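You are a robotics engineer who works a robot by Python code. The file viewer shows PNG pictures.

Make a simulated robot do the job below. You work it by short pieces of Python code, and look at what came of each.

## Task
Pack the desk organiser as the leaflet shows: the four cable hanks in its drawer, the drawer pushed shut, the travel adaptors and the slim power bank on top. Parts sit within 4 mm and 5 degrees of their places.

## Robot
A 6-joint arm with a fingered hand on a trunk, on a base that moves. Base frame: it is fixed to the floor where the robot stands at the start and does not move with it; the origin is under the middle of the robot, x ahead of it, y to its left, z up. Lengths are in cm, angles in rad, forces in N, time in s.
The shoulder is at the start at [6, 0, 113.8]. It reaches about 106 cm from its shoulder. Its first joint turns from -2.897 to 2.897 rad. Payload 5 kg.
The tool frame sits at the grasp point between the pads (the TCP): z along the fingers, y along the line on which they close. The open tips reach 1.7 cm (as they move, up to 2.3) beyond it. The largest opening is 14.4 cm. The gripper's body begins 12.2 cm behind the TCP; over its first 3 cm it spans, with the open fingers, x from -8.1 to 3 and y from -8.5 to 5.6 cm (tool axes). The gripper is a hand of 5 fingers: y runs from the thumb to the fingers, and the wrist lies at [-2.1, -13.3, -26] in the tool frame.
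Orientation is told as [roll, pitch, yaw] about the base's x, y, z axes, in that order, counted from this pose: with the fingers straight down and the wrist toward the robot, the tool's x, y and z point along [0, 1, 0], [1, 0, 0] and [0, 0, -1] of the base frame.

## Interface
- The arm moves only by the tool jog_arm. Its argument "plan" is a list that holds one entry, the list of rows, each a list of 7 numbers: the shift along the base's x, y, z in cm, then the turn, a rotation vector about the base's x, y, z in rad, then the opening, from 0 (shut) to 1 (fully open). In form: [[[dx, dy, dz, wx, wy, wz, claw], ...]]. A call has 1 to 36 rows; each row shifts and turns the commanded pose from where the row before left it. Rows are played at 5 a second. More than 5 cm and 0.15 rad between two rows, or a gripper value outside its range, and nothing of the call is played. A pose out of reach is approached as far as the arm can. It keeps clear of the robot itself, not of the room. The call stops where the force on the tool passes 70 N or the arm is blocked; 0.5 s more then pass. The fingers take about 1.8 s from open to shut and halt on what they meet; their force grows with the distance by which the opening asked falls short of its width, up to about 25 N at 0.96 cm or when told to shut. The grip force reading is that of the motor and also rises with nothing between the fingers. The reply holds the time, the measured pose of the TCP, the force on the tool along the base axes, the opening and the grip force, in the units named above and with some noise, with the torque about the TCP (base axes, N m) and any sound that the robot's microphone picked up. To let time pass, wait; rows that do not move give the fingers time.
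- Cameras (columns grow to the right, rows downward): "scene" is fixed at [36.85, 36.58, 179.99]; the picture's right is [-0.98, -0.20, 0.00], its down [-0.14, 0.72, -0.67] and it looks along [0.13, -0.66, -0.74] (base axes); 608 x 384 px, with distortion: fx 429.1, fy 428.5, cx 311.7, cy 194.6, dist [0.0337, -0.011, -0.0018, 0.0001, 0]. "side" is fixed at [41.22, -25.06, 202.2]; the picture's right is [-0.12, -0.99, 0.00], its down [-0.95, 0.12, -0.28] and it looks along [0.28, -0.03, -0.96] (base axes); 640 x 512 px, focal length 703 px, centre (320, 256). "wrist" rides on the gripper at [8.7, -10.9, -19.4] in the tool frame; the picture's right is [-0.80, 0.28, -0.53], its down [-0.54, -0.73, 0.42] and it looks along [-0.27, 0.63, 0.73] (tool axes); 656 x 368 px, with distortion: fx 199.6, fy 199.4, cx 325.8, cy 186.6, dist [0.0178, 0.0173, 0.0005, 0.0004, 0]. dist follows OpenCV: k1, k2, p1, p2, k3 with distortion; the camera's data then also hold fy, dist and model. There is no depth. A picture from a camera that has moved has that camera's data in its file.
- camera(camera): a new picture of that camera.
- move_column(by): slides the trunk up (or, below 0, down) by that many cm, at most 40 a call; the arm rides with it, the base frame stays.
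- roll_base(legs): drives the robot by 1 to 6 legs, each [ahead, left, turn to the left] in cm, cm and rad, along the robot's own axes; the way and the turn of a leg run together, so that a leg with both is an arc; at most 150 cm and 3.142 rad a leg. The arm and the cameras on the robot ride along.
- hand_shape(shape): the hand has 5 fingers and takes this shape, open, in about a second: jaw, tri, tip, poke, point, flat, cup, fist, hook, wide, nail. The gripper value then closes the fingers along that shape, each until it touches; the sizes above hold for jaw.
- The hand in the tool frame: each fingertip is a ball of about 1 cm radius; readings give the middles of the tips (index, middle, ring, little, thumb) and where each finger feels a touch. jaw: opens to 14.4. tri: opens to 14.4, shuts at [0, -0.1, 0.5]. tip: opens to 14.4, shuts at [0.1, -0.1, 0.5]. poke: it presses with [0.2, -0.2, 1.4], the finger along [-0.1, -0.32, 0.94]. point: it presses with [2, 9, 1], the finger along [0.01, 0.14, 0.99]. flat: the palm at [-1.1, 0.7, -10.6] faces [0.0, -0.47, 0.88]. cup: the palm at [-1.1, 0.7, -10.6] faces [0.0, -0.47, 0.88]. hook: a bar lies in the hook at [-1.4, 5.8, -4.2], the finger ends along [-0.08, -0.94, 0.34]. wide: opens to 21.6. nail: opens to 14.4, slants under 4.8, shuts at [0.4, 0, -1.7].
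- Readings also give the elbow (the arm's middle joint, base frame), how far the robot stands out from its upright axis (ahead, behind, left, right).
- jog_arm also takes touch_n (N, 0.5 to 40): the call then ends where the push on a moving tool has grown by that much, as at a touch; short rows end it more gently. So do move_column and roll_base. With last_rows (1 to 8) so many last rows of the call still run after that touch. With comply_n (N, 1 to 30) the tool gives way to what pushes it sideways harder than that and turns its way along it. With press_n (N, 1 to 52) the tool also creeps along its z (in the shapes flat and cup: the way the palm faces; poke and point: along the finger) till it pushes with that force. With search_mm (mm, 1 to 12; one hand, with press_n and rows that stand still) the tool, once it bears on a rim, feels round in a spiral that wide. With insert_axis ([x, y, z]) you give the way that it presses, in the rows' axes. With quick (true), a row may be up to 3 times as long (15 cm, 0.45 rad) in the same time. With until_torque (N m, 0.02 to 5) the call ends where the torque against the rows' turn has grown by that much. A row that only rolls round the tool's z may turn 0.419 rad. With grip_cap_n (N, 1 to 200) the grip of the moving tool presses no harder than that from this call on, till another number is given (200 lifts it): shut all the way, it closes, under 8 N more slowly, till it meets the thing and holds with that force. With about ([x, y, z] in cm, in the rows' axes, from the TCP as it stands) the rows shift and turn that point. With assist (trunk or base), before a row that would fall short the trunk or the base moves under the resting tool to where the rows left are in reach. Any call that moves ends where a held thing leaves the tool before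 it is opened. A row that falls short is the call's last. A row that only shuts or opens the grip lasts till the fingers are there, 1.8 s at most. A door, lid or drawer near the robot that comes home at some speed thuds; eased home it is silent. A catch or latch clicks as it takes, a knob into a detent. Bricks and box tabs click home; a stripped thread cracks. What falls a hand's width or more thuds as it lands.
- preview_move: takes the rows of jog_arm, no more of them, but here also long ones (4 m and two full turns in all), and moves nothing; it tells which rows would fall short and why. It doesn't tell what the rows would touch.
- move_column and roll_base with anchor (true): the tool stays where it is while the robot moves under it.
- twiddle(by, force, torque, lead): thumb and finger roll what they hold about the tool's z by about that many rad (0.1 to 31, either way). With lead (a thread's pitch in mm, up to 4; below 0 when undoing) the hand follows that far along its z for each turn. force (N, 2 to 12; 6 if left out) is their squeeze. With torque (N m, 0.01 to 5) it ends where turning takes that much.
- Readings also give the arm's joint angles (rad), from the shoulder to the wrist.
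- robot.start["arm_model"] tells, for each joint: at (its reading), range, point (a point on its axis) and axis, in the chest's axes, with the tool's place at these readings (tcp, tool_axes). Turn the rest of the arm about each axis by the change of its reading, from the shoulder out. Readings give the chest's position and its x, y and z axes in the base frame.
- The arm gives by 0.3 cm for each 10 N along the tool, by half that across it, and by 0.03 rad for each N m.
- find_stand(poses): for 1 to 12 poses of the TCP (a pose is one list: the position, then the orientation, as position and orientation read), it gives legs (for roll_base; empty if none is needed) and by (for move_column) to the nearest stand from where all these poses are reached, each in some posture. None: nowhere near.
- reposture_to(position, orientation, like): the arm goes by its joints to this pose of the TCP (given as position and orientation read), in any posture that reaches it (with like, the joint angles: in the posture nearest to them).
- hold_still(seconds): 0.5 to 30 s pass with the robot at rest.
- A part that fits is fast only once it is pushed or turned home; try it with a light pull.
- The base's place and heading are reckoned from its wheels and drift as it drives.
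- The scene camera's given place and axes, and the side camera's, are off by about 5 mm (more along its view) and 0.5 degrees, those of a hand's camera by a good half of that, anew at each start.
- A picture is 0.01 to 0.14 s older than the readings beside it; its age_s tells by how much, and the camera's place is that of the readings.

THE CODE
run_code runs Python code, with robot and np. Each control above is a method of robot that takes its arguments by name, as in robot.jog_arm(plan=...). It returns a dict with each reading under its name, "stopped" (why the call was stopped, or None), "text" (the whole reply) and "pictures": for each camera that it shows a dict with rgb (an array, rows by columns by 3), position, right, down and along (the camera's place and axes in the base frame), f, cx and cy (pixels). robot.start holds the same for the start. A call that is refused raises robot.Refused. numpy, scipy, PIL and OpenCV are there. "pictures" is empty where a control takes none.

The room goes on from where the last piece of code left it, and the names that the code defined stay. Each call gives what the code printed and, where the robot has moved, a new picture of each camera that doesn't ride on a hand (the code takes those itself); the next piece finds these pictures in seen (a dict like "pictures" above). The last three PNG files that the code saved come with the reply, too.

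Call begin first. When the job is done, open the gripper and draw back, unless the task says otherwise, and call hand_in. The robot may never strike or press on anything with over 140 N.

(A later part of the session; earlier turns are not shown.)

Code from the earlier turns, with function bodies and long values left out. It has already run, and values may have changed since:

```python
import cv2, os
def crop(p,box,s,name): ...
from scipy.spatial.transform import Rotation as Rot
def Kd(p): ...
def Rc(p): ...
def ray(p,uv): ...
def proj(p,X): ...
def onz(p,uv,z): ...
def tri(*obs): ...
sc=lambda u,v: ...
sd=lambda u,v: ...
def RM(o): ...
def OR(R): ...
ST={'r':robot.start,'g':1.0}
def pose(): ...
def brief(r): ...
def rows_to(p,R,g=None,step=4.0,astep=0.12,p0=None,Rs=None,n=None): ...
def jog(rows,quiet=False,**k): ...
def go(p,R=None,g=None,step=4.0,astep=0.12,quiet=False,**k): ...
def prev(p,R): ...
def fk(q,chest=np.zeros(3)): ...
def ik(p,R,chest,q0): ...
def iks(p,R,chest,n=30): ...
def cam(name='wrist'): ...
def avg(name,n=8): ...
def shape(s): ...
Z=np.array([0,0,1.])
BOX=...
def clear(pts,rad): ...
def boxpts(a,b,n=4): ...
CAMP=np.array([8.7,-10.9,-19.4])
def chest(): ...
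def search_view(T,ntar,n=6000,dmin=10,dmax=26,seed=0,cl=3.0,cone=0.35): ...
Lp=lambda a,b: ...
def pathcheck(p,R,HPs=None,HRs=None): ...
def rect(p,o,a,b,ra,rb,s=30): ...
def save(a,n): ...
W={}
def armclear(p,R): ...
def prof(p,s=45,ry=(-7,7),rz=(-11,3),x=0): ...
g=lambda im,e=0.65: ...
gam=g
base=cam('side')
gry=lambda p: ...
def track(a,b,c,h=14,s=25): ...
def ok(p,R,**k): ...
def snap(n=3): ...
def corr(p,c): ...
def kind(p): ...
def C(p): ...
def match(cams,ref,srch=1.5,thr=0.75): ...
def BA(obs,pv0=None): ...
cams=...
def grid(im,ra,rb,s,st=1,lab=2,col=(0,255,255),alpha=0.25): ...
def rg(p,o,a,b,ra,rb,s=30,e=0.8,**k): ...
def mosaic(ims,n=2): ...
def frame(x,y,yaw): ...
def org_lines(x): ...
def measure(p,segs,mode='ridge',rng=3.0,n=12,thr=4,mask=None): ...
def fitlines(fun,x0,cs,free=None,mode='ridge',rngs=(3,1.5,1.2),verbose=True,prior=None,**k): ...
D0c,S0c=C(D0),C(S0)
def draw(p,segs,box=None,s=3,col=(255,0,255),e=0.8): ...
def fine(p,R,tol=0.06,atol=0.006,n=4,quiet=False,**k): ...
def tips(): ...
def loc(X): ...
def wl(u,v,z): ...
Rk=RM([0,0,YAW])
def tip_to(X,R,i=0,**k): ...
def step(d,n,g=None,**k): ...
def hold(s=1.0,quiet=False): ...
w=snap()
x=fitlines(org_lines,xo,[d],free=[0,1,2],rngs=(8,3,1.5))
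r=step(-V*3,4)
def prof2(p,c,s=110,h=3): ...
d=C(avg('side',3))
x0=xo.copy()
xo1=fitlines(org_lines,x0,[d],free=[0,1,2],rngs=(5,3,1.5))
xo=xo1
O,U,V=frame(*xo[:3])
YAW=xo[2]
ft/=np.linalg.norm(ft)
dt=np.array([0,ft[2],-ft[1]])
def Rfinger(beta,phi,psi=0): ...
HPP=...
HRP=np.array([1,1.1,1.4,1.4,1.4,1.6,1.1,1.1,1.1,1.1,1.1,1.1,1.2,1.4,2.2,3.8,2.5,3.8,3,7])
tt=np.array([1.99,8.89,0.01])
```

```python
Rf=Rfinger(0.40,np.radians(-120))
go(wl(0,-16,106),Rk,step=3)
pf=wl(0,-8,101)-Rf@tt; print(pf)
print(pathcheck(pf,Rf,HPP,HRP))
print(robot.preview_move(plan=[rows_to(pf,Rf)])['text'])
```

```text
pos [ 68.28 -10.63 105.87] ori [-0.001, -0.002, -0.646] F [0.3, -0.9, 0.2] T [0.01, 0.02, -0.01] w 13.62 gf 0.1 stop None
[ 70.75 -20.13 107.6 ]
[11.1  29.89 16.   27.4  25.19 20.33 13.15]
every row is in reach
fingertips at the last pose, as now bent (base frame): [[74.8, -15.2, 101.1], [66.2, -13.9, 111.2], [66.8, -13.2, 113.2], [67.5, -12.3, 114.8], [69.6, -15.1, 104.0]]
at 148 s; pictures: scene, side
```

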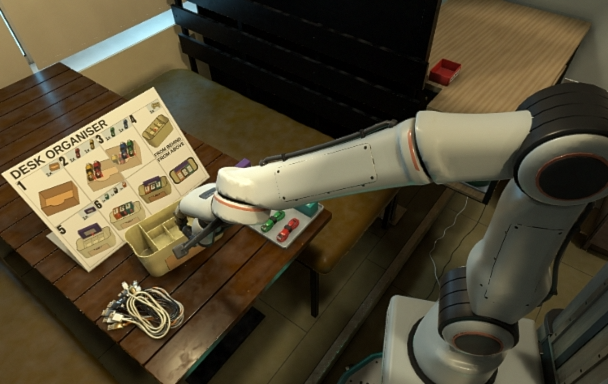

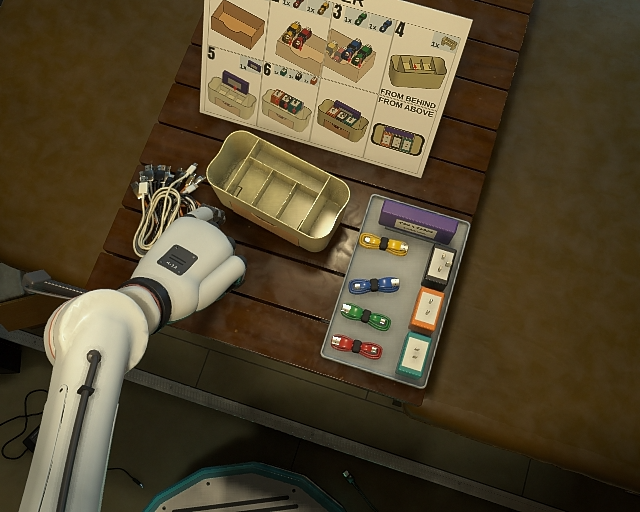

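```python
r=go(pf,Rf,step=3,astep=0.1); print(r['joint angles'],r['fingertips'][0])
hold(1.5)
p=tip_to(wl(0,-2.8,89.8),Rf); assert ok(p,Rf)
go(p,Rf,step=2); hold(1); fine(tip_to(wl(0,-2.5,89.75),Rf),Rf); print(loc(tips())[0],ST['r']['fingertips'][0],ST['r']['joint angles'])
def ball(X,r=0.9,p=None,n=24):
    v=X-p['position'];v/=np.linalg.norm(v);a=np.cross(v,Z+0.1*U);a/=np.linalg.norm(a);b=np.cross(v,a)
    P_=[X+r*(a*np.cos(t)+b*np.sin(t)) for t in np.linspace(0,2*np.pi,n+1)]; return list(zip(P_[:-1],P_[1:]))
def notch(dv=0,z0=90.5):
    P_=[wl(2.65*np.cos(t),0.05+dv,z0-1.55*np.sin(t)) for t in np.linspace(0,np.pi,12)]
    return list(zip(P_[:-1],P_[1:]))+[(wl(-6.6,0.05,z0),wl(6.6,0.05,z0))]
def around(p,X,h):
    c=proj(p,X)[0].round().astype(int); H_,W_=p['rgb'].shape[:2]
    x=int(np.clip(c[0]-h,0,W_-2*h));y=int(np.clip(c[1]-h,0,H_-2*h)); return (x,y,x+2*h,y+2*h)
def look3(X,segs=lambda p:[],hs=(50,35,45),size=660,name='a.png',n=3):
    ps=[C(snap(n)),C(avg('scene',n)),C(avg('side',n))]
    ims=[cv2.resize(draw(p,segs(p),around(p,X,h),size/(2*h),e=0.6),(size,size)) for p,h in zip(ps,hs)]
    save(mosaic(ims),name); return ps
ps=look3(wl(0,0,89.8),lambda p:ball(tips()[0],p=p)+notch())
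```

```text
pos [ 70.71 -19.91 108.04] ori [-1.301, 0.607, 0.796] F [0.1, -0.1, -0.3] T [-0.01, 0.0, -0.02] w 13.62 gf 0.1 stop None
[0.134, -0.12, 0.0, 2.482, -2.616, 0.333, 0.611] [1.99, 8.89, 0.01]
pos [ 70.71 -19.92 108.04] ori [-1.301, 0.607, 0.796] F [0.4, -0.4, 0.5] T [-0.02, 0.01, 0.01] w 13.62 gf 0.1 stop None
PREVIEW would fall short: row 2, 3, 4 (row 2: joint 4 at its end (1 is at the shoulder); short by 1.2 cm and 0.017 rad; another posture of the arm reaches the last pose; with assist the robot looks for a place from which the rows are in reach)
Traceback (most recent call last):
  File "code32", line 4, in <module>
    p=tip_to(wl(0,-2.8,89.8),Rf); assert ok(p,Rf)
                                         ~~^^^^^^
AssertionError
at 155 s; pictures: scene, side
```

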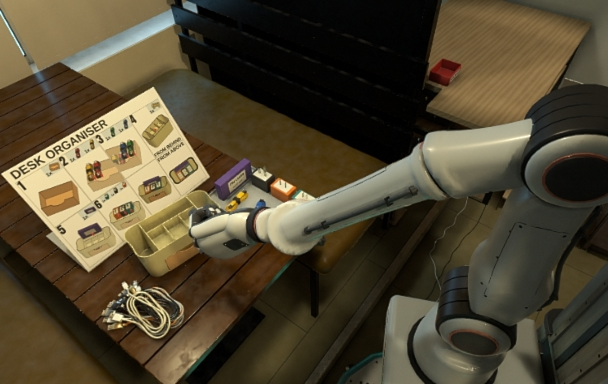

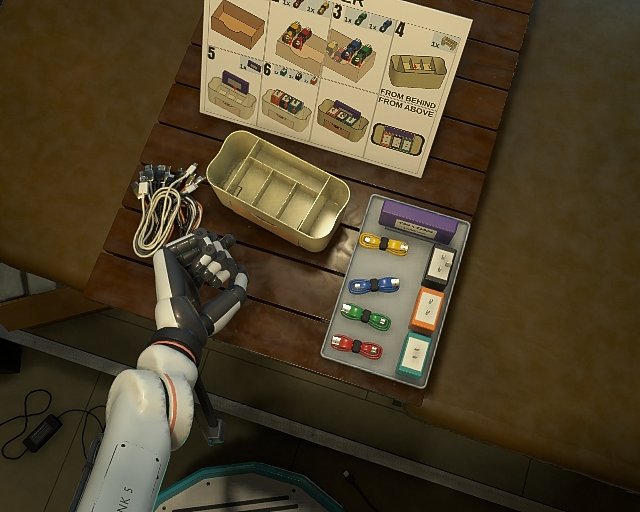

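```python
for phi in [-120,-130,-140,-150]:
  for psi in [0,0.25,-0.25]:
    R=Rfinger(0.40,np.radians(phi),psi)
    out=[]
    for v in [-0.5,-4]:
        q,e=ik(wl(0,v,89.8)-R@tt,R,chest(),[0.12,0.33,0,2.18,-2.39,0.35,-0.07]); out.append((q,round(e,2)))
    print(phi,psi,out)
```

```text
-120 0 [(array([ 0.17,  0.34,  0.  ,  2.28, -2.86,  0.58,  0.75]), np.float64(1.81)), (array([ 0.13,  0.28,  0.  ,  2.38, -2.86,  0.63,  0.75]), np.float64(1.63))]
-120 0.25 [(array([ 0.2 ,  0.33,  0.  ,  2.22, -2.86,  0.38,  0.68]), np.float64(5.52)), (array([ 0.17,  0.26,  0.  ,  2.32, -2.86,  0.43,  0.68]), np.float64(5.37))]
-120 -0.25 [(array([ 0.07,  0.37,  0.  ,  2.27, -2.55,  0.73,  0.6 ]), np.float64(0.0)), (array([ 0.02,  0.32,  0.  ,  2.36, -2.53,  0.78,  0.6 ]), np.float64(0.0))]
-130 0 [(array([ 0.17,  0.33,  0.  ,  2.27, -2.86,  0.53,  0.6 ]), np.float64(0.74)), (array([ 0.13,  0.27,  0.  ,  2.37, -2.86,  0.58,  0.6 ]), np.float64(0.56))]
-130 0.25 [(array([ 0.2 ,  0.32,  0.  ,  2.22, -2.86,  0.34,  0.53]), np.float64(4.42)), (array([ 0.16,  0.25,  0.  ,  2.32, -2.86,  0.39,  0.53]), np.float64(4.25))]
-130 -0.25 [(array([ 0.04,  0.37,  0.  ,  2.22, -2.37,  0.66,  0.3 ]), np.float64(0.0)), (array([-0.01,  0.32,  0.  ,  2.31, -2.36,  0.71,  0.31]), np.float64(0.0))]
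-140 0 [(array([ 0.15,  0.33,  0.  ,  2.25, -2.78,  0.48,  0.39]), np.float64(0.0)), (array([ 0.11,  0.27,  0.  ,  2.35, -2.75,  0.53,  0.37]), np.float64(0.0))]
-140 0.25 [(array([ 0.19,  0.31,  0.  ,  2.22, -2.86,  0.31,  0.37]), np.float64(3.26)), (array([ 0.16,  0.24,  0.  ,  2.32, -2.86,  0.36,  0.37]), np.float64(3.09))]
-140 -0.25 [(array([ 0.02,  0.38,  0.  ,  2.16, -2.17,  0.63, -0.02]), np.float64(0.0)), (array([-0.03,  0.33,  0.  ,  2.25, -2.17,  0.68,  0.  ]), np.float64(0.0))]
-150 0 [(array([ 0.11,  0.34,  0.  ,  2.21, -2.52,  0.45,  0.02]), np.float64(0.0)), (array([ 0.07,  0.28,  0.  ,  2.31, -2.51,  0.49,  0.02]), np.float64(0.0))]
-150 0.25 [(array([ 0.18,  0.31,  0.  ,  2.22, -2.86,  0.31,  0.21]), np.float64(2.08)), (array([ 0.15,  0.24,  0.  ,  2.32, -2.86,  0.35,  0.21]), np.float64(1.9))]
-150 -0.25 [(array([-0.01,  0.4 ,  0.  ,  2.11, -1.98,  0.63, -0.35]), np.float64(0.0)), (array([-0.06,  0.35,  0.  ,  2.19, -1.99,  0.68, -0.32]), np.float64(0.0))]
at 155 s; pictures: none, as the robot has not moved
```

```python
Rf2=Rfinger(0.40,np.radians(-90))
for v in [-0.5,-4,-7]:
    print(ik(wl(0,v,89.8)-Rf2@tt,Rf2,chest(),[0.32,0.41,0,2.39,0.21,-0.93,-1.16]))
p=wl(3,-5,118)-Rf@tt; assert ok(p,Rf); go(p,Rf,step=3)
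p2=wl(3,-5,118)-Rf2@tt
q,e=ik(p2,Rf2,chest(),[0.32,0.41,0,2.39,0.21,-0.93,-1.16]); print(q,e)
q0=np.array(ST['r']['joint angles'])
for t in np.linspace(0,1,9):
    a,b,pts=fk(q0+(q-q0)*t,chest()); print(a,clear(HPP@b.T+a,HRP).min())
```

```text
(array([ 0.31,  0.44,  0.  ,  2.4 ,  0.26, -1.04, -1.16]), np.float64(5.648959117641125e-14))
(array([ 0.27,  0.4 ,  0.  ,  2.5 ,  0.32, -1.11, -1.15]), np.float64(5.81166487936972e-13))
(array([ 0.23,  0.37,  0.  ,  2.57,  0.39, -1.15, -1.15]), np.float64(0.3353046034019109))
pos [ 71.26 -24.58 124.5 ] ori [-1.309, 0.596, 0.794] F [-0.5, -0.2, -0.3] T [0.02, 0.0, 0.05] w 13.62 gf 0.0 stop None
[ 0.36 -0.38  0.    2.39 -0.78 -0.09 -0.64] 4.281756215021114e-13
[ 71.47 -24.56 124.45] 23.92360526095842
[ 70.98 -25.23 124.19] 23.89349370414279
[ 70.56 -25.73 123.91] 23.902203676006
[ 70.19 -26.05 123.59] 23.933241548637163
[ 69.88 -26.19 123.22] 23.97086092886786
[ 69.61 -26.17 122.78] 24.00086710601903
[ 69.37 -25.98 122.27] 24.011451731068334
[ 69.15 -25.64 121.67] 23.994010284231898
[ 68.93 -25.13 120.98] 23.943897327195856
at 158 s; pictures: scene, side
```

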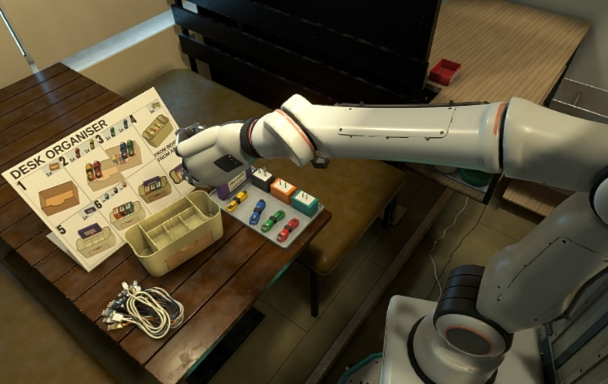

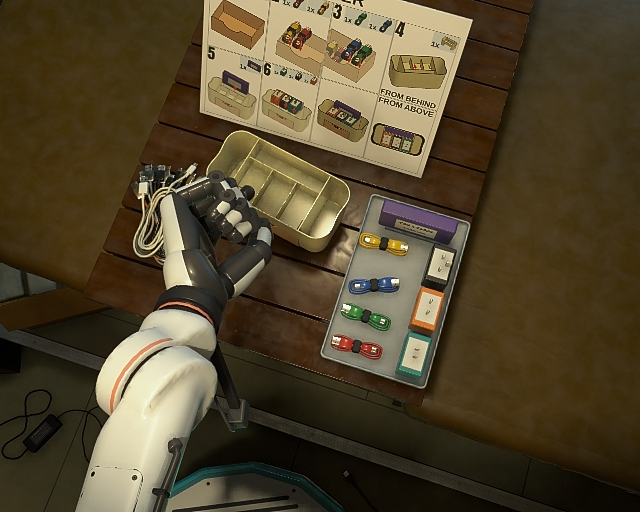

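```python
print(ST['r']['joint angles'])
p3=wl(0,-3,89.8)-Rf2@tt
rows=rows_to(p2,Rf2)+rows_to(p3,Rf2,p0=p2,Rs=Rf2,step=3)
print(robot.preview_move(plan=[rows])['text'])
q=np.array(ST['r']['joint angles']);p0,Rs=pose();pp=p0.copy();RR=Rs.copy()
for row in rows:
    pp=pp+row[:3];RR=Rot.from_rotvec(row[3:6]).as_matrix()@RR; q,e=ik(pp,RR,chest(),q); print(q,round(e,2),clear(HPP@RR.T+pp,HRP).min().round(1))
```

```text
[0.272, -0.325, 0.0, 2.218, -0.25, 0.25, -1.806]
would fall short: row 5, 6, 7, 8, 9, 10, 11 (row 5: joint 6 at its end (1 is at the shoulder); short by 0.5 cm and 0.052 rad; another posture of the arm reaches the last pose; with assist the robot looks for a place from which the rows are in reach)
fingertips at the last pose, as now bent (base frame): [[79.1, -17.9, 89.7], [68.1, -18.1, 97.1], [68.1, -18.3, 99.4], [68.3, -18.2, 101.3], [73.3, -17.5, 91.1]]
[ 0.29 -0.34  0.    2.26 -0.11  0.19 -1.82] 0.0 23.9
[ 0.31 -0.36  0.    2.29  0.07  0.13 -1.88] 0.0 23.9
[ 0.33 -0.37  0.    2.32  0.48  0.07 -2.17] 0.0 23.9
[ 0.34 -0.38  0.    2.35  1.42  0.05 -3.  ] 0.07 23.9
[ 0.36 -0.38  0.    2.36  1.51  0.06 -3.  ] 0.68 23.9
[ 0.35 -0.34  0.    2.37  1.52  0.05 -3.  ] 1.63 21.2
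[ 0.34 -0.29  0.    2.36  1.53  0.05 -3.  ] 2.59 18.4
[ 0.33 -0.24  0.    2.36  1.53  0.04 -3.  ] 3.55 15.7
[ 0.33 -0.19  0.    2.35  1.54  0.04 -3.  ] 4.51 13.1
[ 0.32 -0.13  0.    2.33  1.55  0.03 -3.  ] 5.46 10.5
[ 0.32 -0.06  0.    2.31  1.55  0.03 -3.  ] 6.39 8.0
[ 0.31  0.01  0.    2.29  1.56  0.03 -3.  ] 7.3 5.9
[ 0.31  0.08  0.    2.26  1.57  0.02 -3.  ] 8.19 4.4
[ 0.3   0.15  0.    2.23  1.57  0.02 -3.  ] 9.04 4.0
[ 0.3   0.23  0.    2.19  1.58  0.02 -3.  ] 9.85 3.8
at 158 s; pictures: scene, side
```

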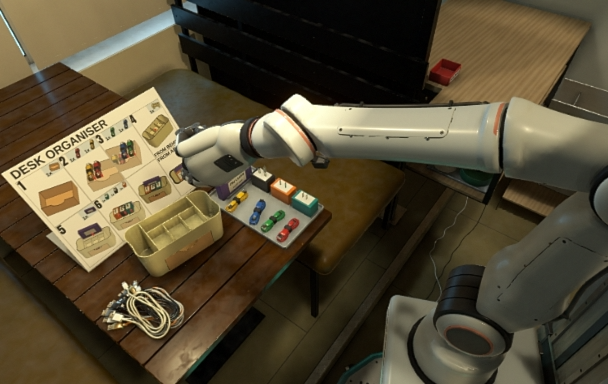

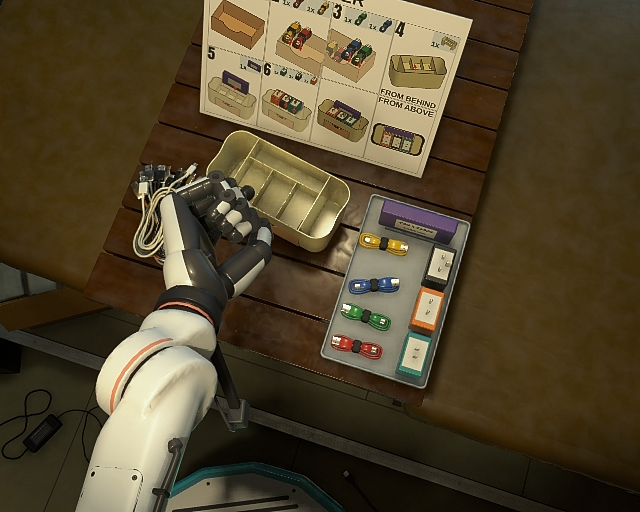

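```python
def repost(p,R,like,HPs=None,HRs=None,minc=5):
    q,e=ik(np.array(p,float),R,chest(),like); assert e<0.1,(q,e)
    q0=np.array(ST['r']['joint angles']); m=[]
    for t in np.linspace(0,1,25):
        a,b,pts=fk(q0+(q-q0)*t,chest()); m.append(min(clear((HPP if HPs is None else HPs)@b.T+a,HRP if HRs is None else HRs).min(),clear(np.vstack([np.linspace(pts[3],pts[5],8),pts[6]]),6.5).min()))
    print('joint path clearance',round(min(m),1),q); assert min(m)>minc
    r=robot.reposture_to(position=[float(v) for v in p],orientation=[float(v) for v in OR(R)],like=[float(v) for v in q]); ST['r']=r; brief(r); print(r['joint angles']); return r
p2=wl(1,-3.5,106)-Rf2@tt
repost(p2,Rf2,[0.31,0.2,0,2.4,0.2,-0.7,-1.16])
Rf=Rf2
hold(1)
p=tip_to(wl(0,-2.8,89.8),Rf); assert ok(p,Rf)
go(p,Rf,step=2); hold(1); fine(tip_to(wl(0,-2.5,89.75),Rf),Rf); print(loc(tips())[0],ST['r']['fingertips'][0],ST['r']['joint angles'])
def ball(X,r=0.9,p=None,n=24):
    v=X-p['position'];v/=np.linalg.norm(v);a=np.cross(v,Z+0.1*U);a/=np.linalg.norm(a);b=np.cross(v,a)
    P_=[X+r*(a*np.cos(t)+b*np.sin(t)) for t in np.linspace(0,2*np.pi,n+1)]; return list(zip(P_[:-1],P_[1:]))
def notch(dv=0,z0=90.5):
    P_=[wl(2.65*np.cos(t),0.05+dv,z0-1.55*np.sin(t)) for t in np.linspace(0,np.pi,12)]
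    return list(zip(P_[:-1],P_[1:]))+[(wl(-6.6,0.05,z0),wl(6.6,0.05,z0))]
def around(p,X,h):
    c=proj(p,X)[0].round().astype(int); H_,W_=p['rgb'].shape[:2]
    x=int(np.clip(c[0]-h,0,W_-2*h));y=int(np.clip(c[1]-h,0,H_-2*h)); return (x,y,x+2*h,y+2*h)
def look3(X,segs=lambda p:[],hs=(50,35,45),size=660,name='a.png',n=3):
    ps=[C(snap(n)),C(avg('scene',n)),C(avg('side',n))]
    ims=[cv2.resize(draw(p,segs(p),around(p,X,h),size/(2*h),e=0.6),(size,size)) for p,h in zip(ps,hs)]
    save(mosaic(ims),name); return ps
ps=look3(wl(0,0,89.8),lambda p:ball(tips()[0],p=p)+notch())
```

```text
joint path clearance 12.1 [ 0.31 -0.1   0.    2.49  0.1  -0.5  -1.29]
pos [ 71.38 -24.3  108.96] ori [-1.191, 0.127, 0.629] F [-1.2, -0.5, -0.4] T [-0.02, 0.05, 0.0] w 13.62 gf 0.1 stop None
[0.307, -0.099, 0.0, 2.485, 0.11, -0.506, -1.3]
pos [ 71.38 -24.32 108.95] ori [-1.191, 0.127, 0.629] F [-0.2, 0.3, -1.2] T [0.01, 0.0, 0.0] w 13.62 gf 0.0 stop None
pos [ 72.59 -24.18  92.86] ori [-1.193, 0.127, 0.628] F [-0.3, 0.2, 0.1] T [0.01, 0.0, -0.02] w 13.62 gf 0.1 stop None
pos [ 72.6  -24.14  92.87] ori [-1.191, 0.129, 0.628] F [0.3, 0.6, -0.1] T [-0.01, -0.01, -0.01] w 13.62 gf 0.1 stop None
pos [ 72.69 -24.22  92.73] ori [-1.191, 0.129, 0.628] F [-0.4, -0.4, 0.2] T [0.01, 0.03, -0.01] w 13.62 gf 0.1 stop None
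   err [-0.03 -0.05 -0.  ] [0.0, -0.0, -0.002] it 3
[ 0.06 -2.49 89.75] [1.99, 8.89, 0.01] [0.291, 0.419, 0.0, 2.454, 0.302, -1.082, -1.154]
at 167 s; pictures: scene, side, a.png
```

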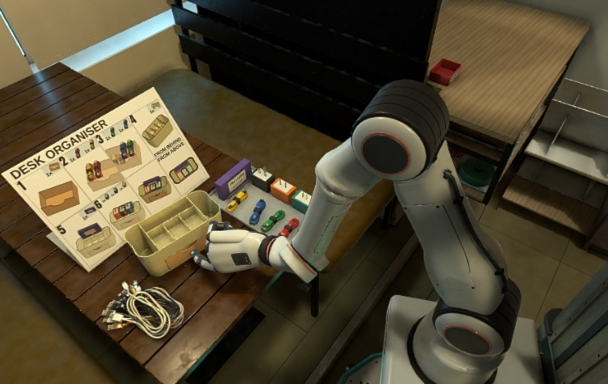

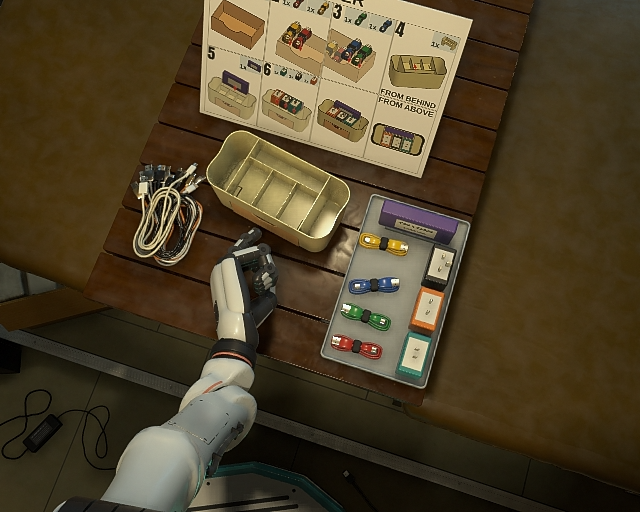

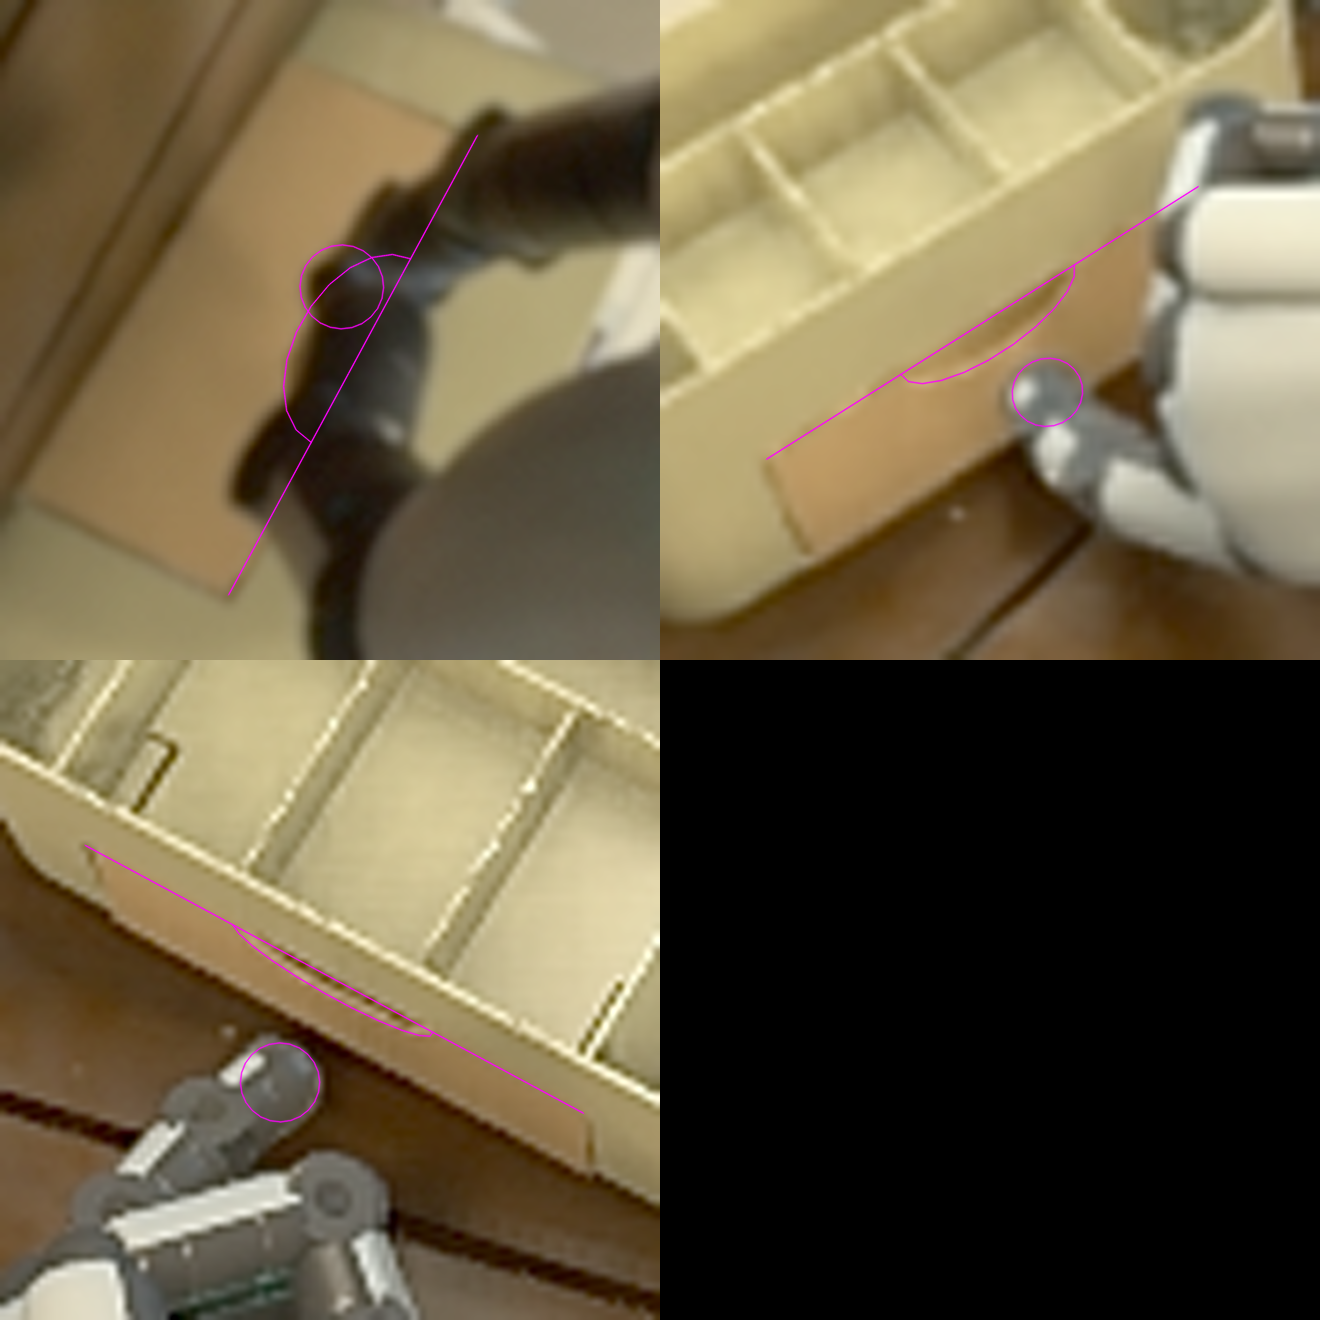

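```python
def touches(r=None):
    r=r or ST['r']; return [l for l in r['text'].split('\n') if not any(l.startswith(k) for k in ['clock','position','orientation','ft_force','wrist_torque','width','grip_force','shape','fingertips:','joint','elbow','trunk','robot x','stands','chest'])]
def housing(n=2,x0=None,rngs=(3,1.5)):
    d=C(avg('side',n)); x=fitlines(org_lines,xo if x0 is None else x0,[d],free=[0,1,2],rngs=rngs,verbose=False); return x,d
def hrep():
    x,d=housing(); l=loc([x[0],x[1],0]); return 'housing du %.2f dv %.2f dyaw %.3f'%(l[0],l[1],x[2]-xo[2])
fine(tip_to(wl(0,-1.2,89.72),Rf),Rf,quiet=True)
for i in range(8):
    r=step(V*0.12,1,quiet=True); r=hold(0.6,True)
    h=hrep(); print(loc(tips())[0],r['fingertips'][0],r['ft_force'],touches(),h)
    if float(h.split()[4])>0.05 or loc(tips())[0][1]>-0.35: break
ps=look3(wl(0,0,89.8),lambda p:ball(tips()[0],p=p)+notch(),hs=(35,22,28))
```

```text
[-0.18 -1.12 89.63] [1.99, 8.89, 0.01] [-0.3, 0.0, -0.2] ['mean force: [0.22, 0.23, -0.13]'] housing du 0.00 dv -0.00 dyaw 0.000
[-0.19 -1.13 89.65] [1.99, 8.89, 0.01] [-0.5, -0.2, 0.4] ['mean force: [-0.43, 0.22, -0.01]'] housing du 0.00 dv -0.00 dyaw 0.000
[-0.11 -0.75 89.7 ] [1.99, 8.89, 0.01] [-0.3, 0.4, 0.2] ['mean force: [0.02, -0.11, 0.02]'] housing du 0.00 dv 0.00 dyaw 0.000
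[-0.15 -0.74 89.62] [1.99, 8.89, 0.01] [1.1, 0.4, 0.2] ['mean force: [-0.16, -0.14, 0.21]'] housing du 0.00 dv -0.00 dyaw 0.000
[-0.11 -0.53 89.67] [1.99, 8.89, 0.01] [0.4, -0.3, -1.0] ['mean force: [-0.03, -0.07, 0.1]'] housing du 0.00 dv -0.00 dyaw 0.000
[-0.1  -0.61 89.7 ] [1.99, 8.89, 0.01] [-0.5, -0.2, -0.4] ['mean force: [0.19, 0.12, -0.07]'] housing du 0.00 dv -0.00 dyaw 0.000
[-0.02 -0.4  89.56] [1.99, 8.89, 0.01] [0.7, -1.3, -0.2] ['mean force: [-0.02, -0.18, 0.03]'] housing du 0.00 dv -0.00 dyaw 0.000
[ 0.   -0.39 89.59] [1.99, 8.89, 0.01] [0.2, 0.0, 0.2] ['mean force: [-0.04, -0.19, 0.06]'] housing du 0.00 dv -0.00 dyaw 0.000
at 179 s; pictures: scene, side, a.png
```

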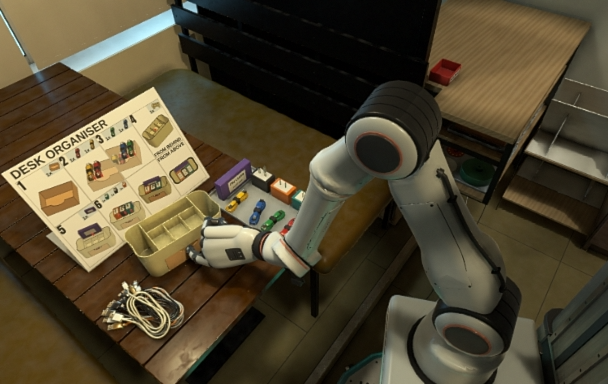

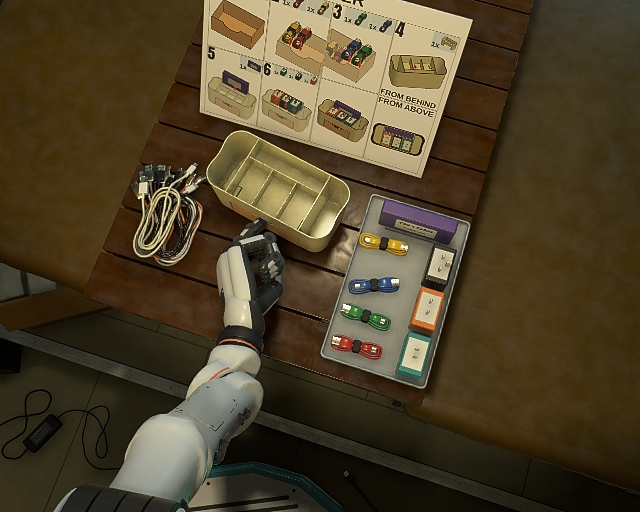

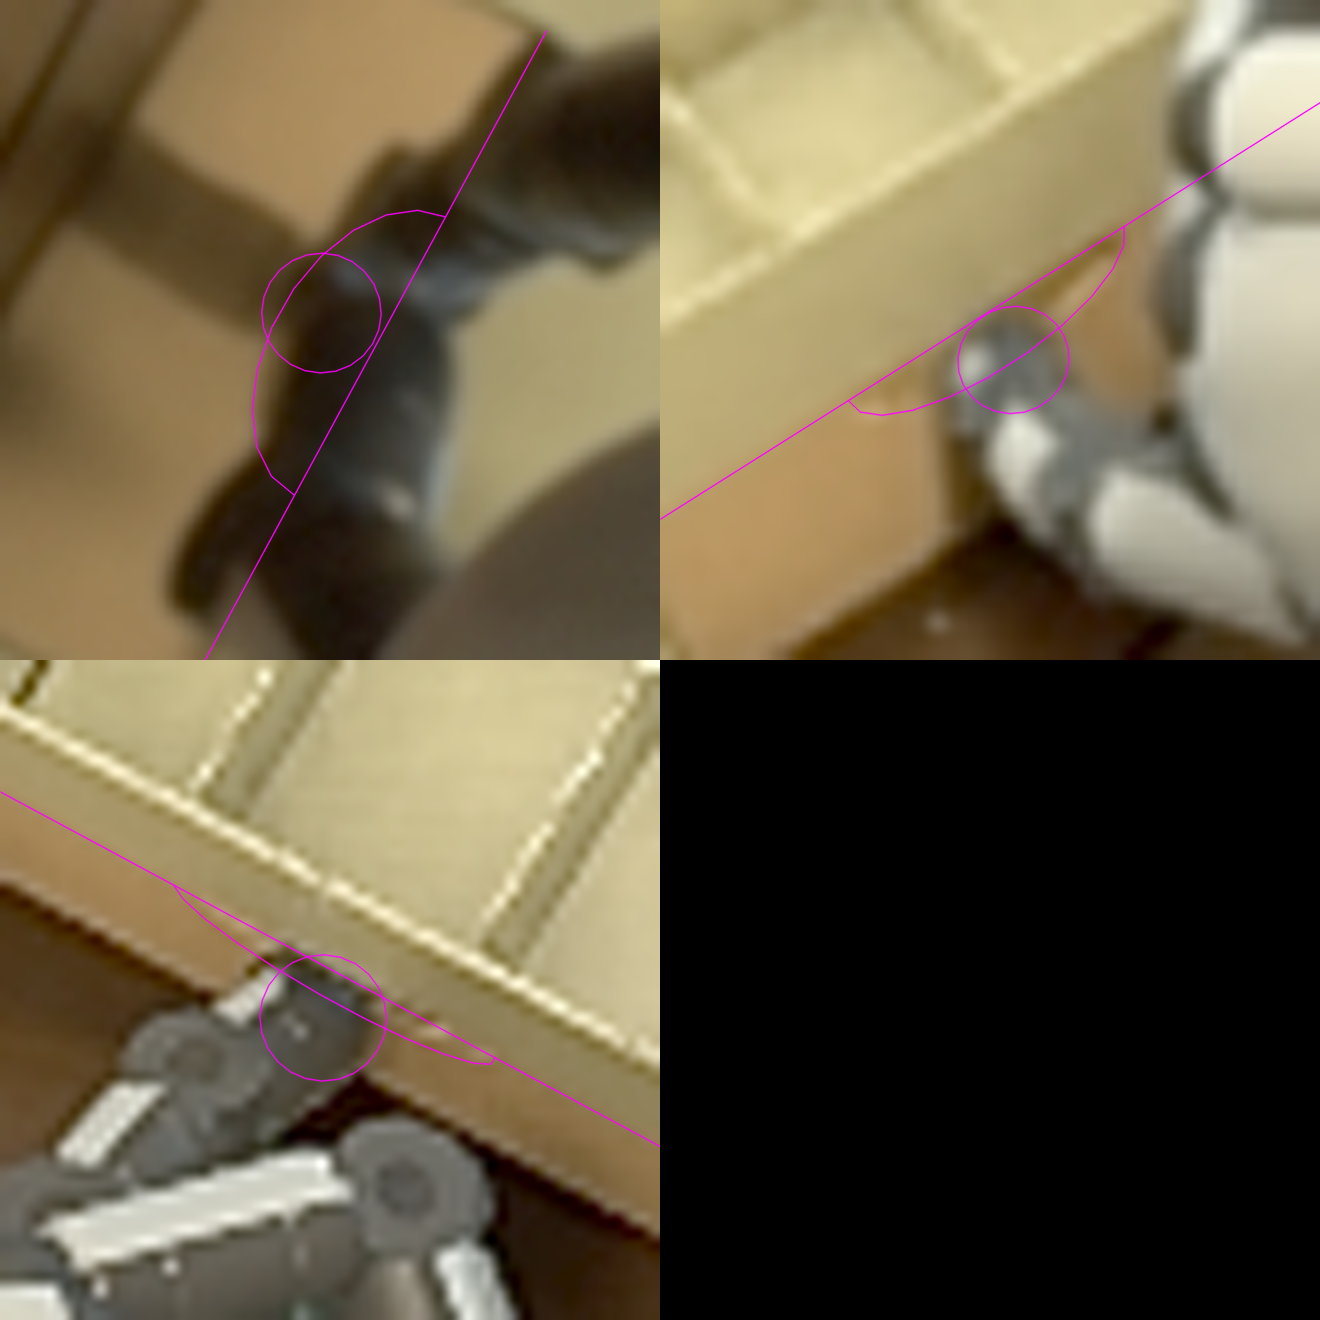

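```python
for i in range(8):
    r=step(V*0.15,1,quiet=True); r=hold(1.0,True)
    h=hrep(); print(loc(tips())[0],r['fingertips'][0],touches(),h)
    if float(h.split()[4])>0.08 or loc(tips())[0][1]>0.6: break
ps=look3(wl(0,0,89.8),lambda p:ball(tips()[0],p=p)+notch(),hs=(35,22,28))
```

```text
[-0.23 -0.21 89.73] [1.99, 8.89, 0.01] ['mean force: [-0.01, 0.07, -0.05]'] housing du 0.00 dv 0.00 dyaw 0.000
[-0.14 -0.09 89.71] [1.86, 8.9, 0.02] ['mean force: [-0.48, 0.23, -0.01]', 'touch: [[1.3, 9.01, 0.16], -, -, -, -]'] housing du 0.01 dv 0.11 dyaw 0.001
at 183 s; pictures: scene, side, a.png
```

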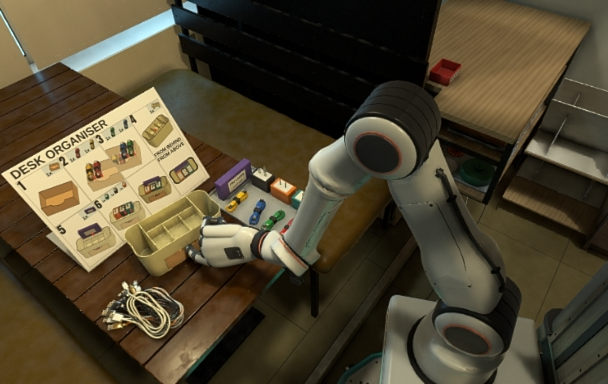

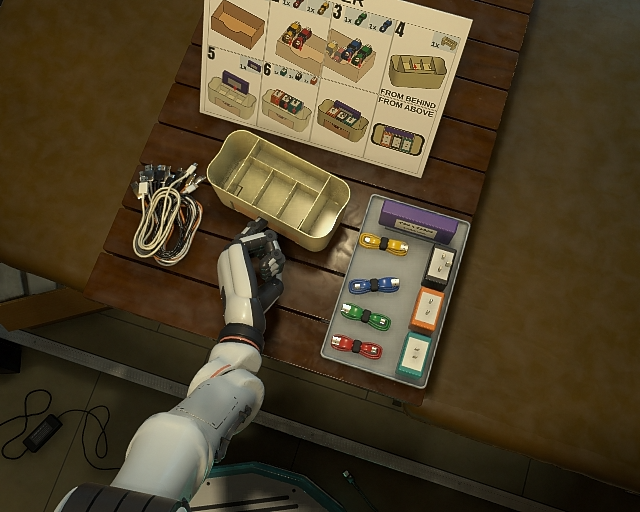

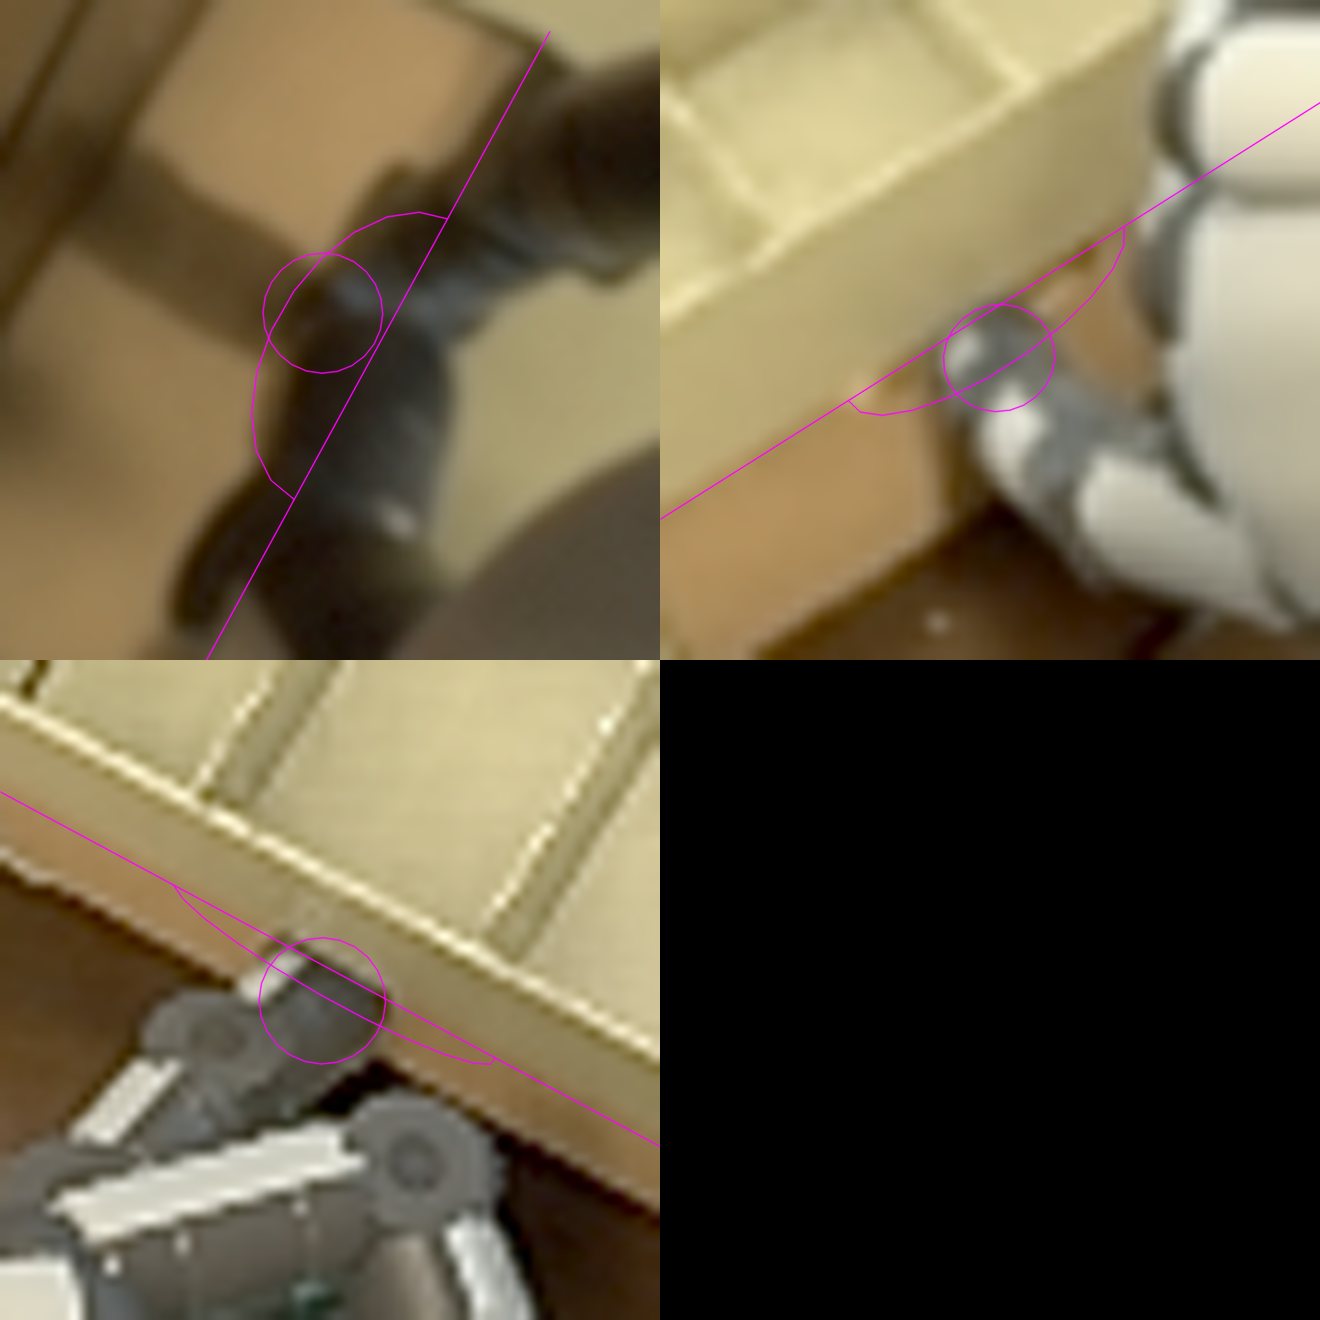

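```python
def mf(r=None):
    r=r or ST['r']
    for l in r['text'].split('\n'):
        if l.startswith('mean force'): F=np.array(eval(l.split(':')[1])); return np.array([F@U,F@V,F[2]])
def tch():
    for l in ST['r']['text'].split('\n'):
        if l.startswith('touch'): return l
for i in range(6):
    r=step(-Z*0.15,1,quiet=True); r=hold(1.0,True)
    h=hrep(); print(loc(tips())[0],r['fingertips'][0],mf(),tch(),h)
    if mf()[2]>2.5: break
```

```text
[-0.18 -0.12 89.52] [1.95, 8.87, -0.1] [ 0.08 -0.2   0.15] None housing du 0.01 dv 0.12 dyaw 0.001
[-0.27 -0.11 89.4 ] [1.97, 8.88, -0.06] [-0.02 -0.21  0.37] None housing du -0.04 dv 0.26 dyaw -0.002
[-0.19 -0.01 89.29] [1.86, 8.96, -0.03] [-0.06 -0.33 -0.24] touch: [[1.83, 9.62, 0.77], -, -, -, -] housing du -0.02 dv 0.33 dyaw -0.003
[-0.08 -0.15 89.06] [2.05, 8.86, -0.09] [-0.01 -0.38  0.31] touch: [[1.73, 9.85, 0.84], -, -, -, -] housing du -0.04 dv 0.44 dyaw -0.005
[-0.13 -0.   88.96] [2.03, 8.88, 0.01] [-0.01 -0.22  0.28] None housing du -0.06 dv 0.48 dyaw -0.006
[-0.06 -0.09 88.83] [2.07, 8.8, 0.06] [ 0.15 -0.04  0.08] None housing du -0.06 dv 0.49 dyaw -0.006
at 192 s; pictures: scene, side
```

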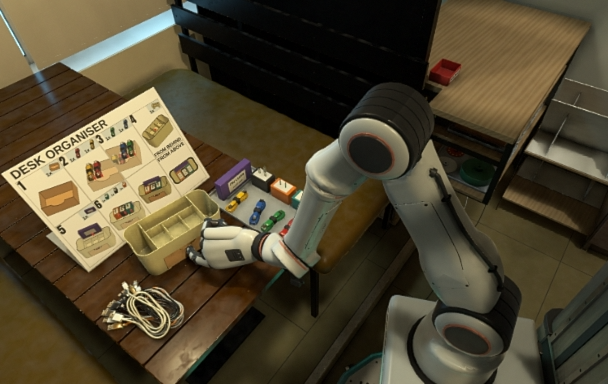

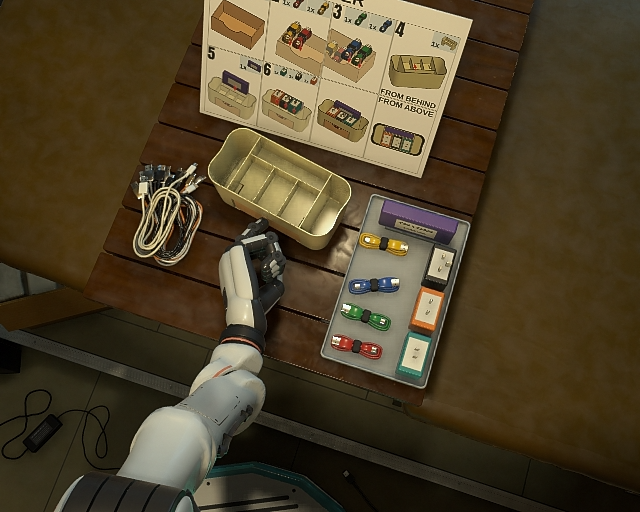

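```python
step(-V*2.5,3)
def sethousing(x):
    global xo,O,U,V,YAW
    xo=x; O,U,V=frame(*xo[:3]); YAW=xo[2]; BOX[0]=(wl(0,5.45,90),np.array([U,V,Z]),np.array([11.5,5.55,4.8]))
x,d=housing(4); sethousing(x); print(xo[:3])
w=C(snap()); 
save(rg(w,O+0.3*V,U,Z,(-8,8),(84,93),60,e=0.6),'a.png')
for beta in [0.4,0.3,0.2]:
  for psi in [0.3,0.45,0.6]:
    R=Rfinger(beta,np.radians(-90),psi); p=wl(0,-0.1,89.6)-R@tt
    q,e=ik(p,R,chest(),ST['r']['joint angles']); pts=fk(q,chest())[2]
    print(beta,psi,clear(HPP@R.T+p,HRP),q,round(e,2),clear(np.vstack([np.linspace(pts[3],pts[5],8),pts[6]]),6.5).min().round(1))
save(gam(rect(C(W['pn']),np.array([61.96,-28.03,157.84])+RM([1.575,-0.006,-1.771])@np.array([-5.2,0,-8]),RM([1.575,-0.006,-1.771])[:,1],-RM([1.575,-0.006,-1.771])[:,2],(-4,4),(-4,4),100),0.5),'b.png')
```

```text
pos [ 72.92 -24.16  91.79] ori [-1.193, 0.126, 0.628] F [0.4, -0.3, -0.1] T [0.0, 0.03, 0.03] w 13.61 gf 0.1 stop None
[ 81.67 -20.25  -0.64]
0.4 0.3 [ 0.7  17.6   4.4  12.05 14.14  2.68  8.8 ] [ 0.54  0.5   0.    2.28 -0.38 -1.05 -0.93] 0.0 9.1
0.4 0.45 [ 0.53 17.49  4.4   7.94 13.07  2.1   9.07] [ 0.63  0.54  0.    2.19 -0.66 -1.08 -0.8 ] 0.0 8.7
0.4 0.6 [-0.13 17.34  4.4   4.35 11.96  2.1   9.32] [ 0.69  0.6   0.    2.07 -0.9  -1.14 -0.66] 0.0 8.0
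0.3 0.3 [ 0.76 17.62  2.54 12.12 14.21  0.71  8.8 ] [ 0.55  0.57  0.    2.31 -0.25 -1.25 -0.98] 0.0 6.9
0.3 0.45 [ 0.6  17.51  2.54  7.96 13.12 -0.46  9.08] [ 0.64  0.61  0.    2.21 -0.53 -1.25 -0.87] 0.0 6.5
0.3 0.6 [-0.01 17.35  2.54  4.28 12.13 -0.46  9.34] [ 0.71  0.66  0.    2.09 -0.77 -1.29 -0.75] 0.0 5.7
0.2 0.3 [ 0.81 17.62 -0.04 11.48 14.26 -0.33  8.8 ] [ 0.56  0.65  0.    2.31 -0.14 -1.45 -0.99] 0.0 4.6
0.2 0.45 [ 0.64 17.51 -0.04  7.1  13.16 -2.93  9.09] [ 0.65  0.68  0.    2.22 -0.42 -1.43 -0.91] 0.0 4.2
0.2 0.6 [ 0.06 17.35 -0.04  3.11 12.14 -3.04  9.36] [ 0.72  0.72  0.    2.09 -0.67 -1.44 -0.81] 0.0 3.6
at 194 s; pictures: scene, side, a.png, b.png
```

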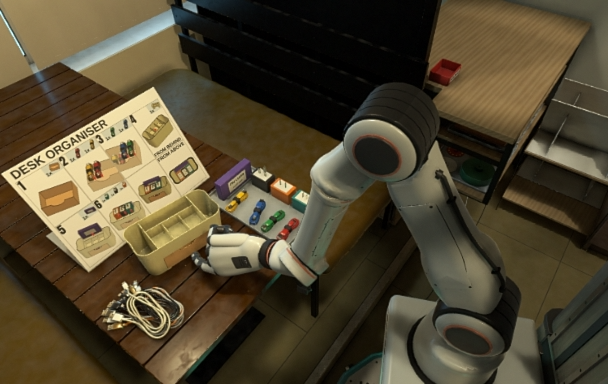

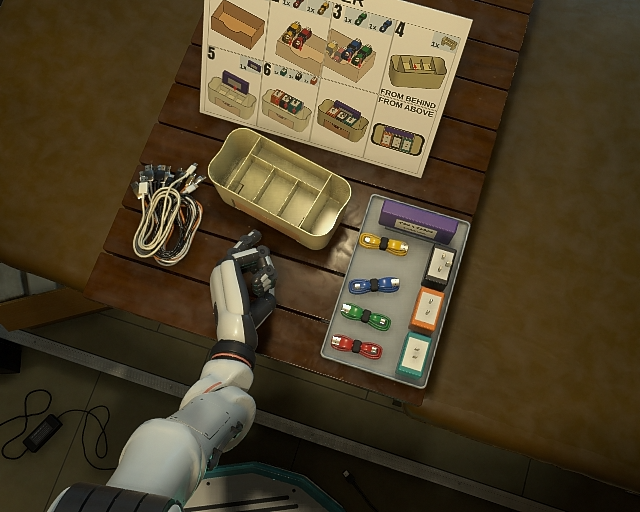

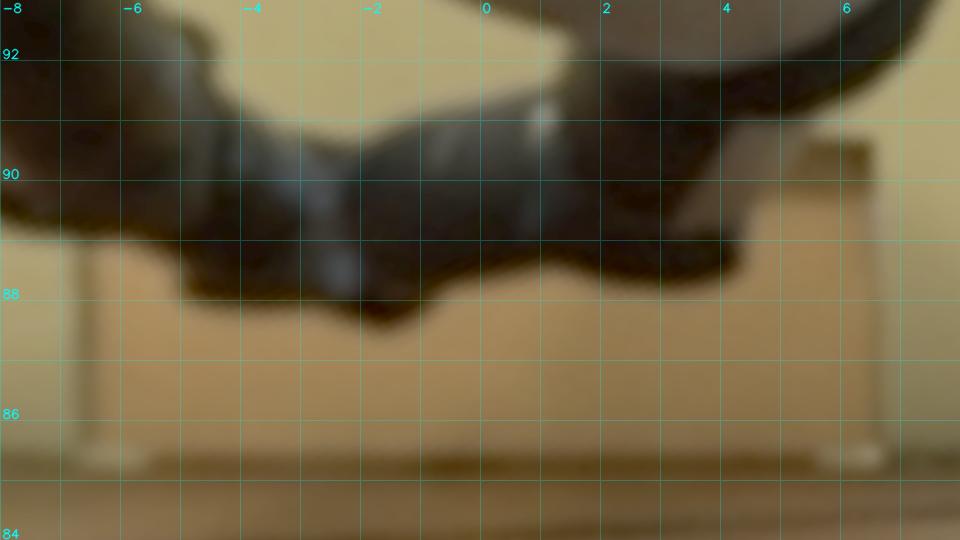

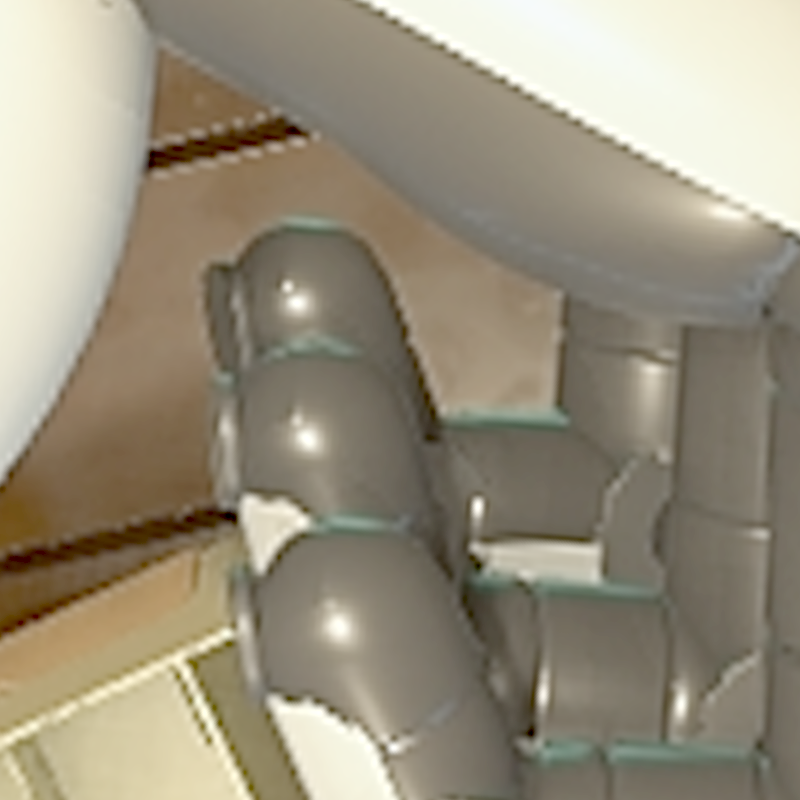

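```python
p=pose()[0]+Z*7+U*0-V*0; assert ok(p,Rf); go(p,Rf,step=2)
w=C(snap(5)); sc_=C(avg('scene',6)); d=C(avg('side',6))
Oa,Ua,Va=frame(79.75,-18.86,-0.644)
ims=[rg(p_,o_+0.2*v_,u_,Z,(-8,8),(84,93),41,e=0.7) for p_,o_,u_,v_ in [(cams[18],Oa,Ua,Va),(w,O,U,V),(S0c,Oa,Ua,Va),(sc_,O,U,V),(D0c,Oa,Ua,Va),(d,O,U,V)]]
save(mosaic(ims),'a.png'); print(loc(w['position']))
```

```text
pos [ 72.72 -23.93  98.83] ori [-1.19, 0.131, 0.63] F [0.3, 0.1, 0.7] T [-0.02, 0.0, 0.04] w 13.61 gf 0.0 stop None
[ 12.4  -28.39  99.55]
at 196 s; pictures: scene, side, a.png
```

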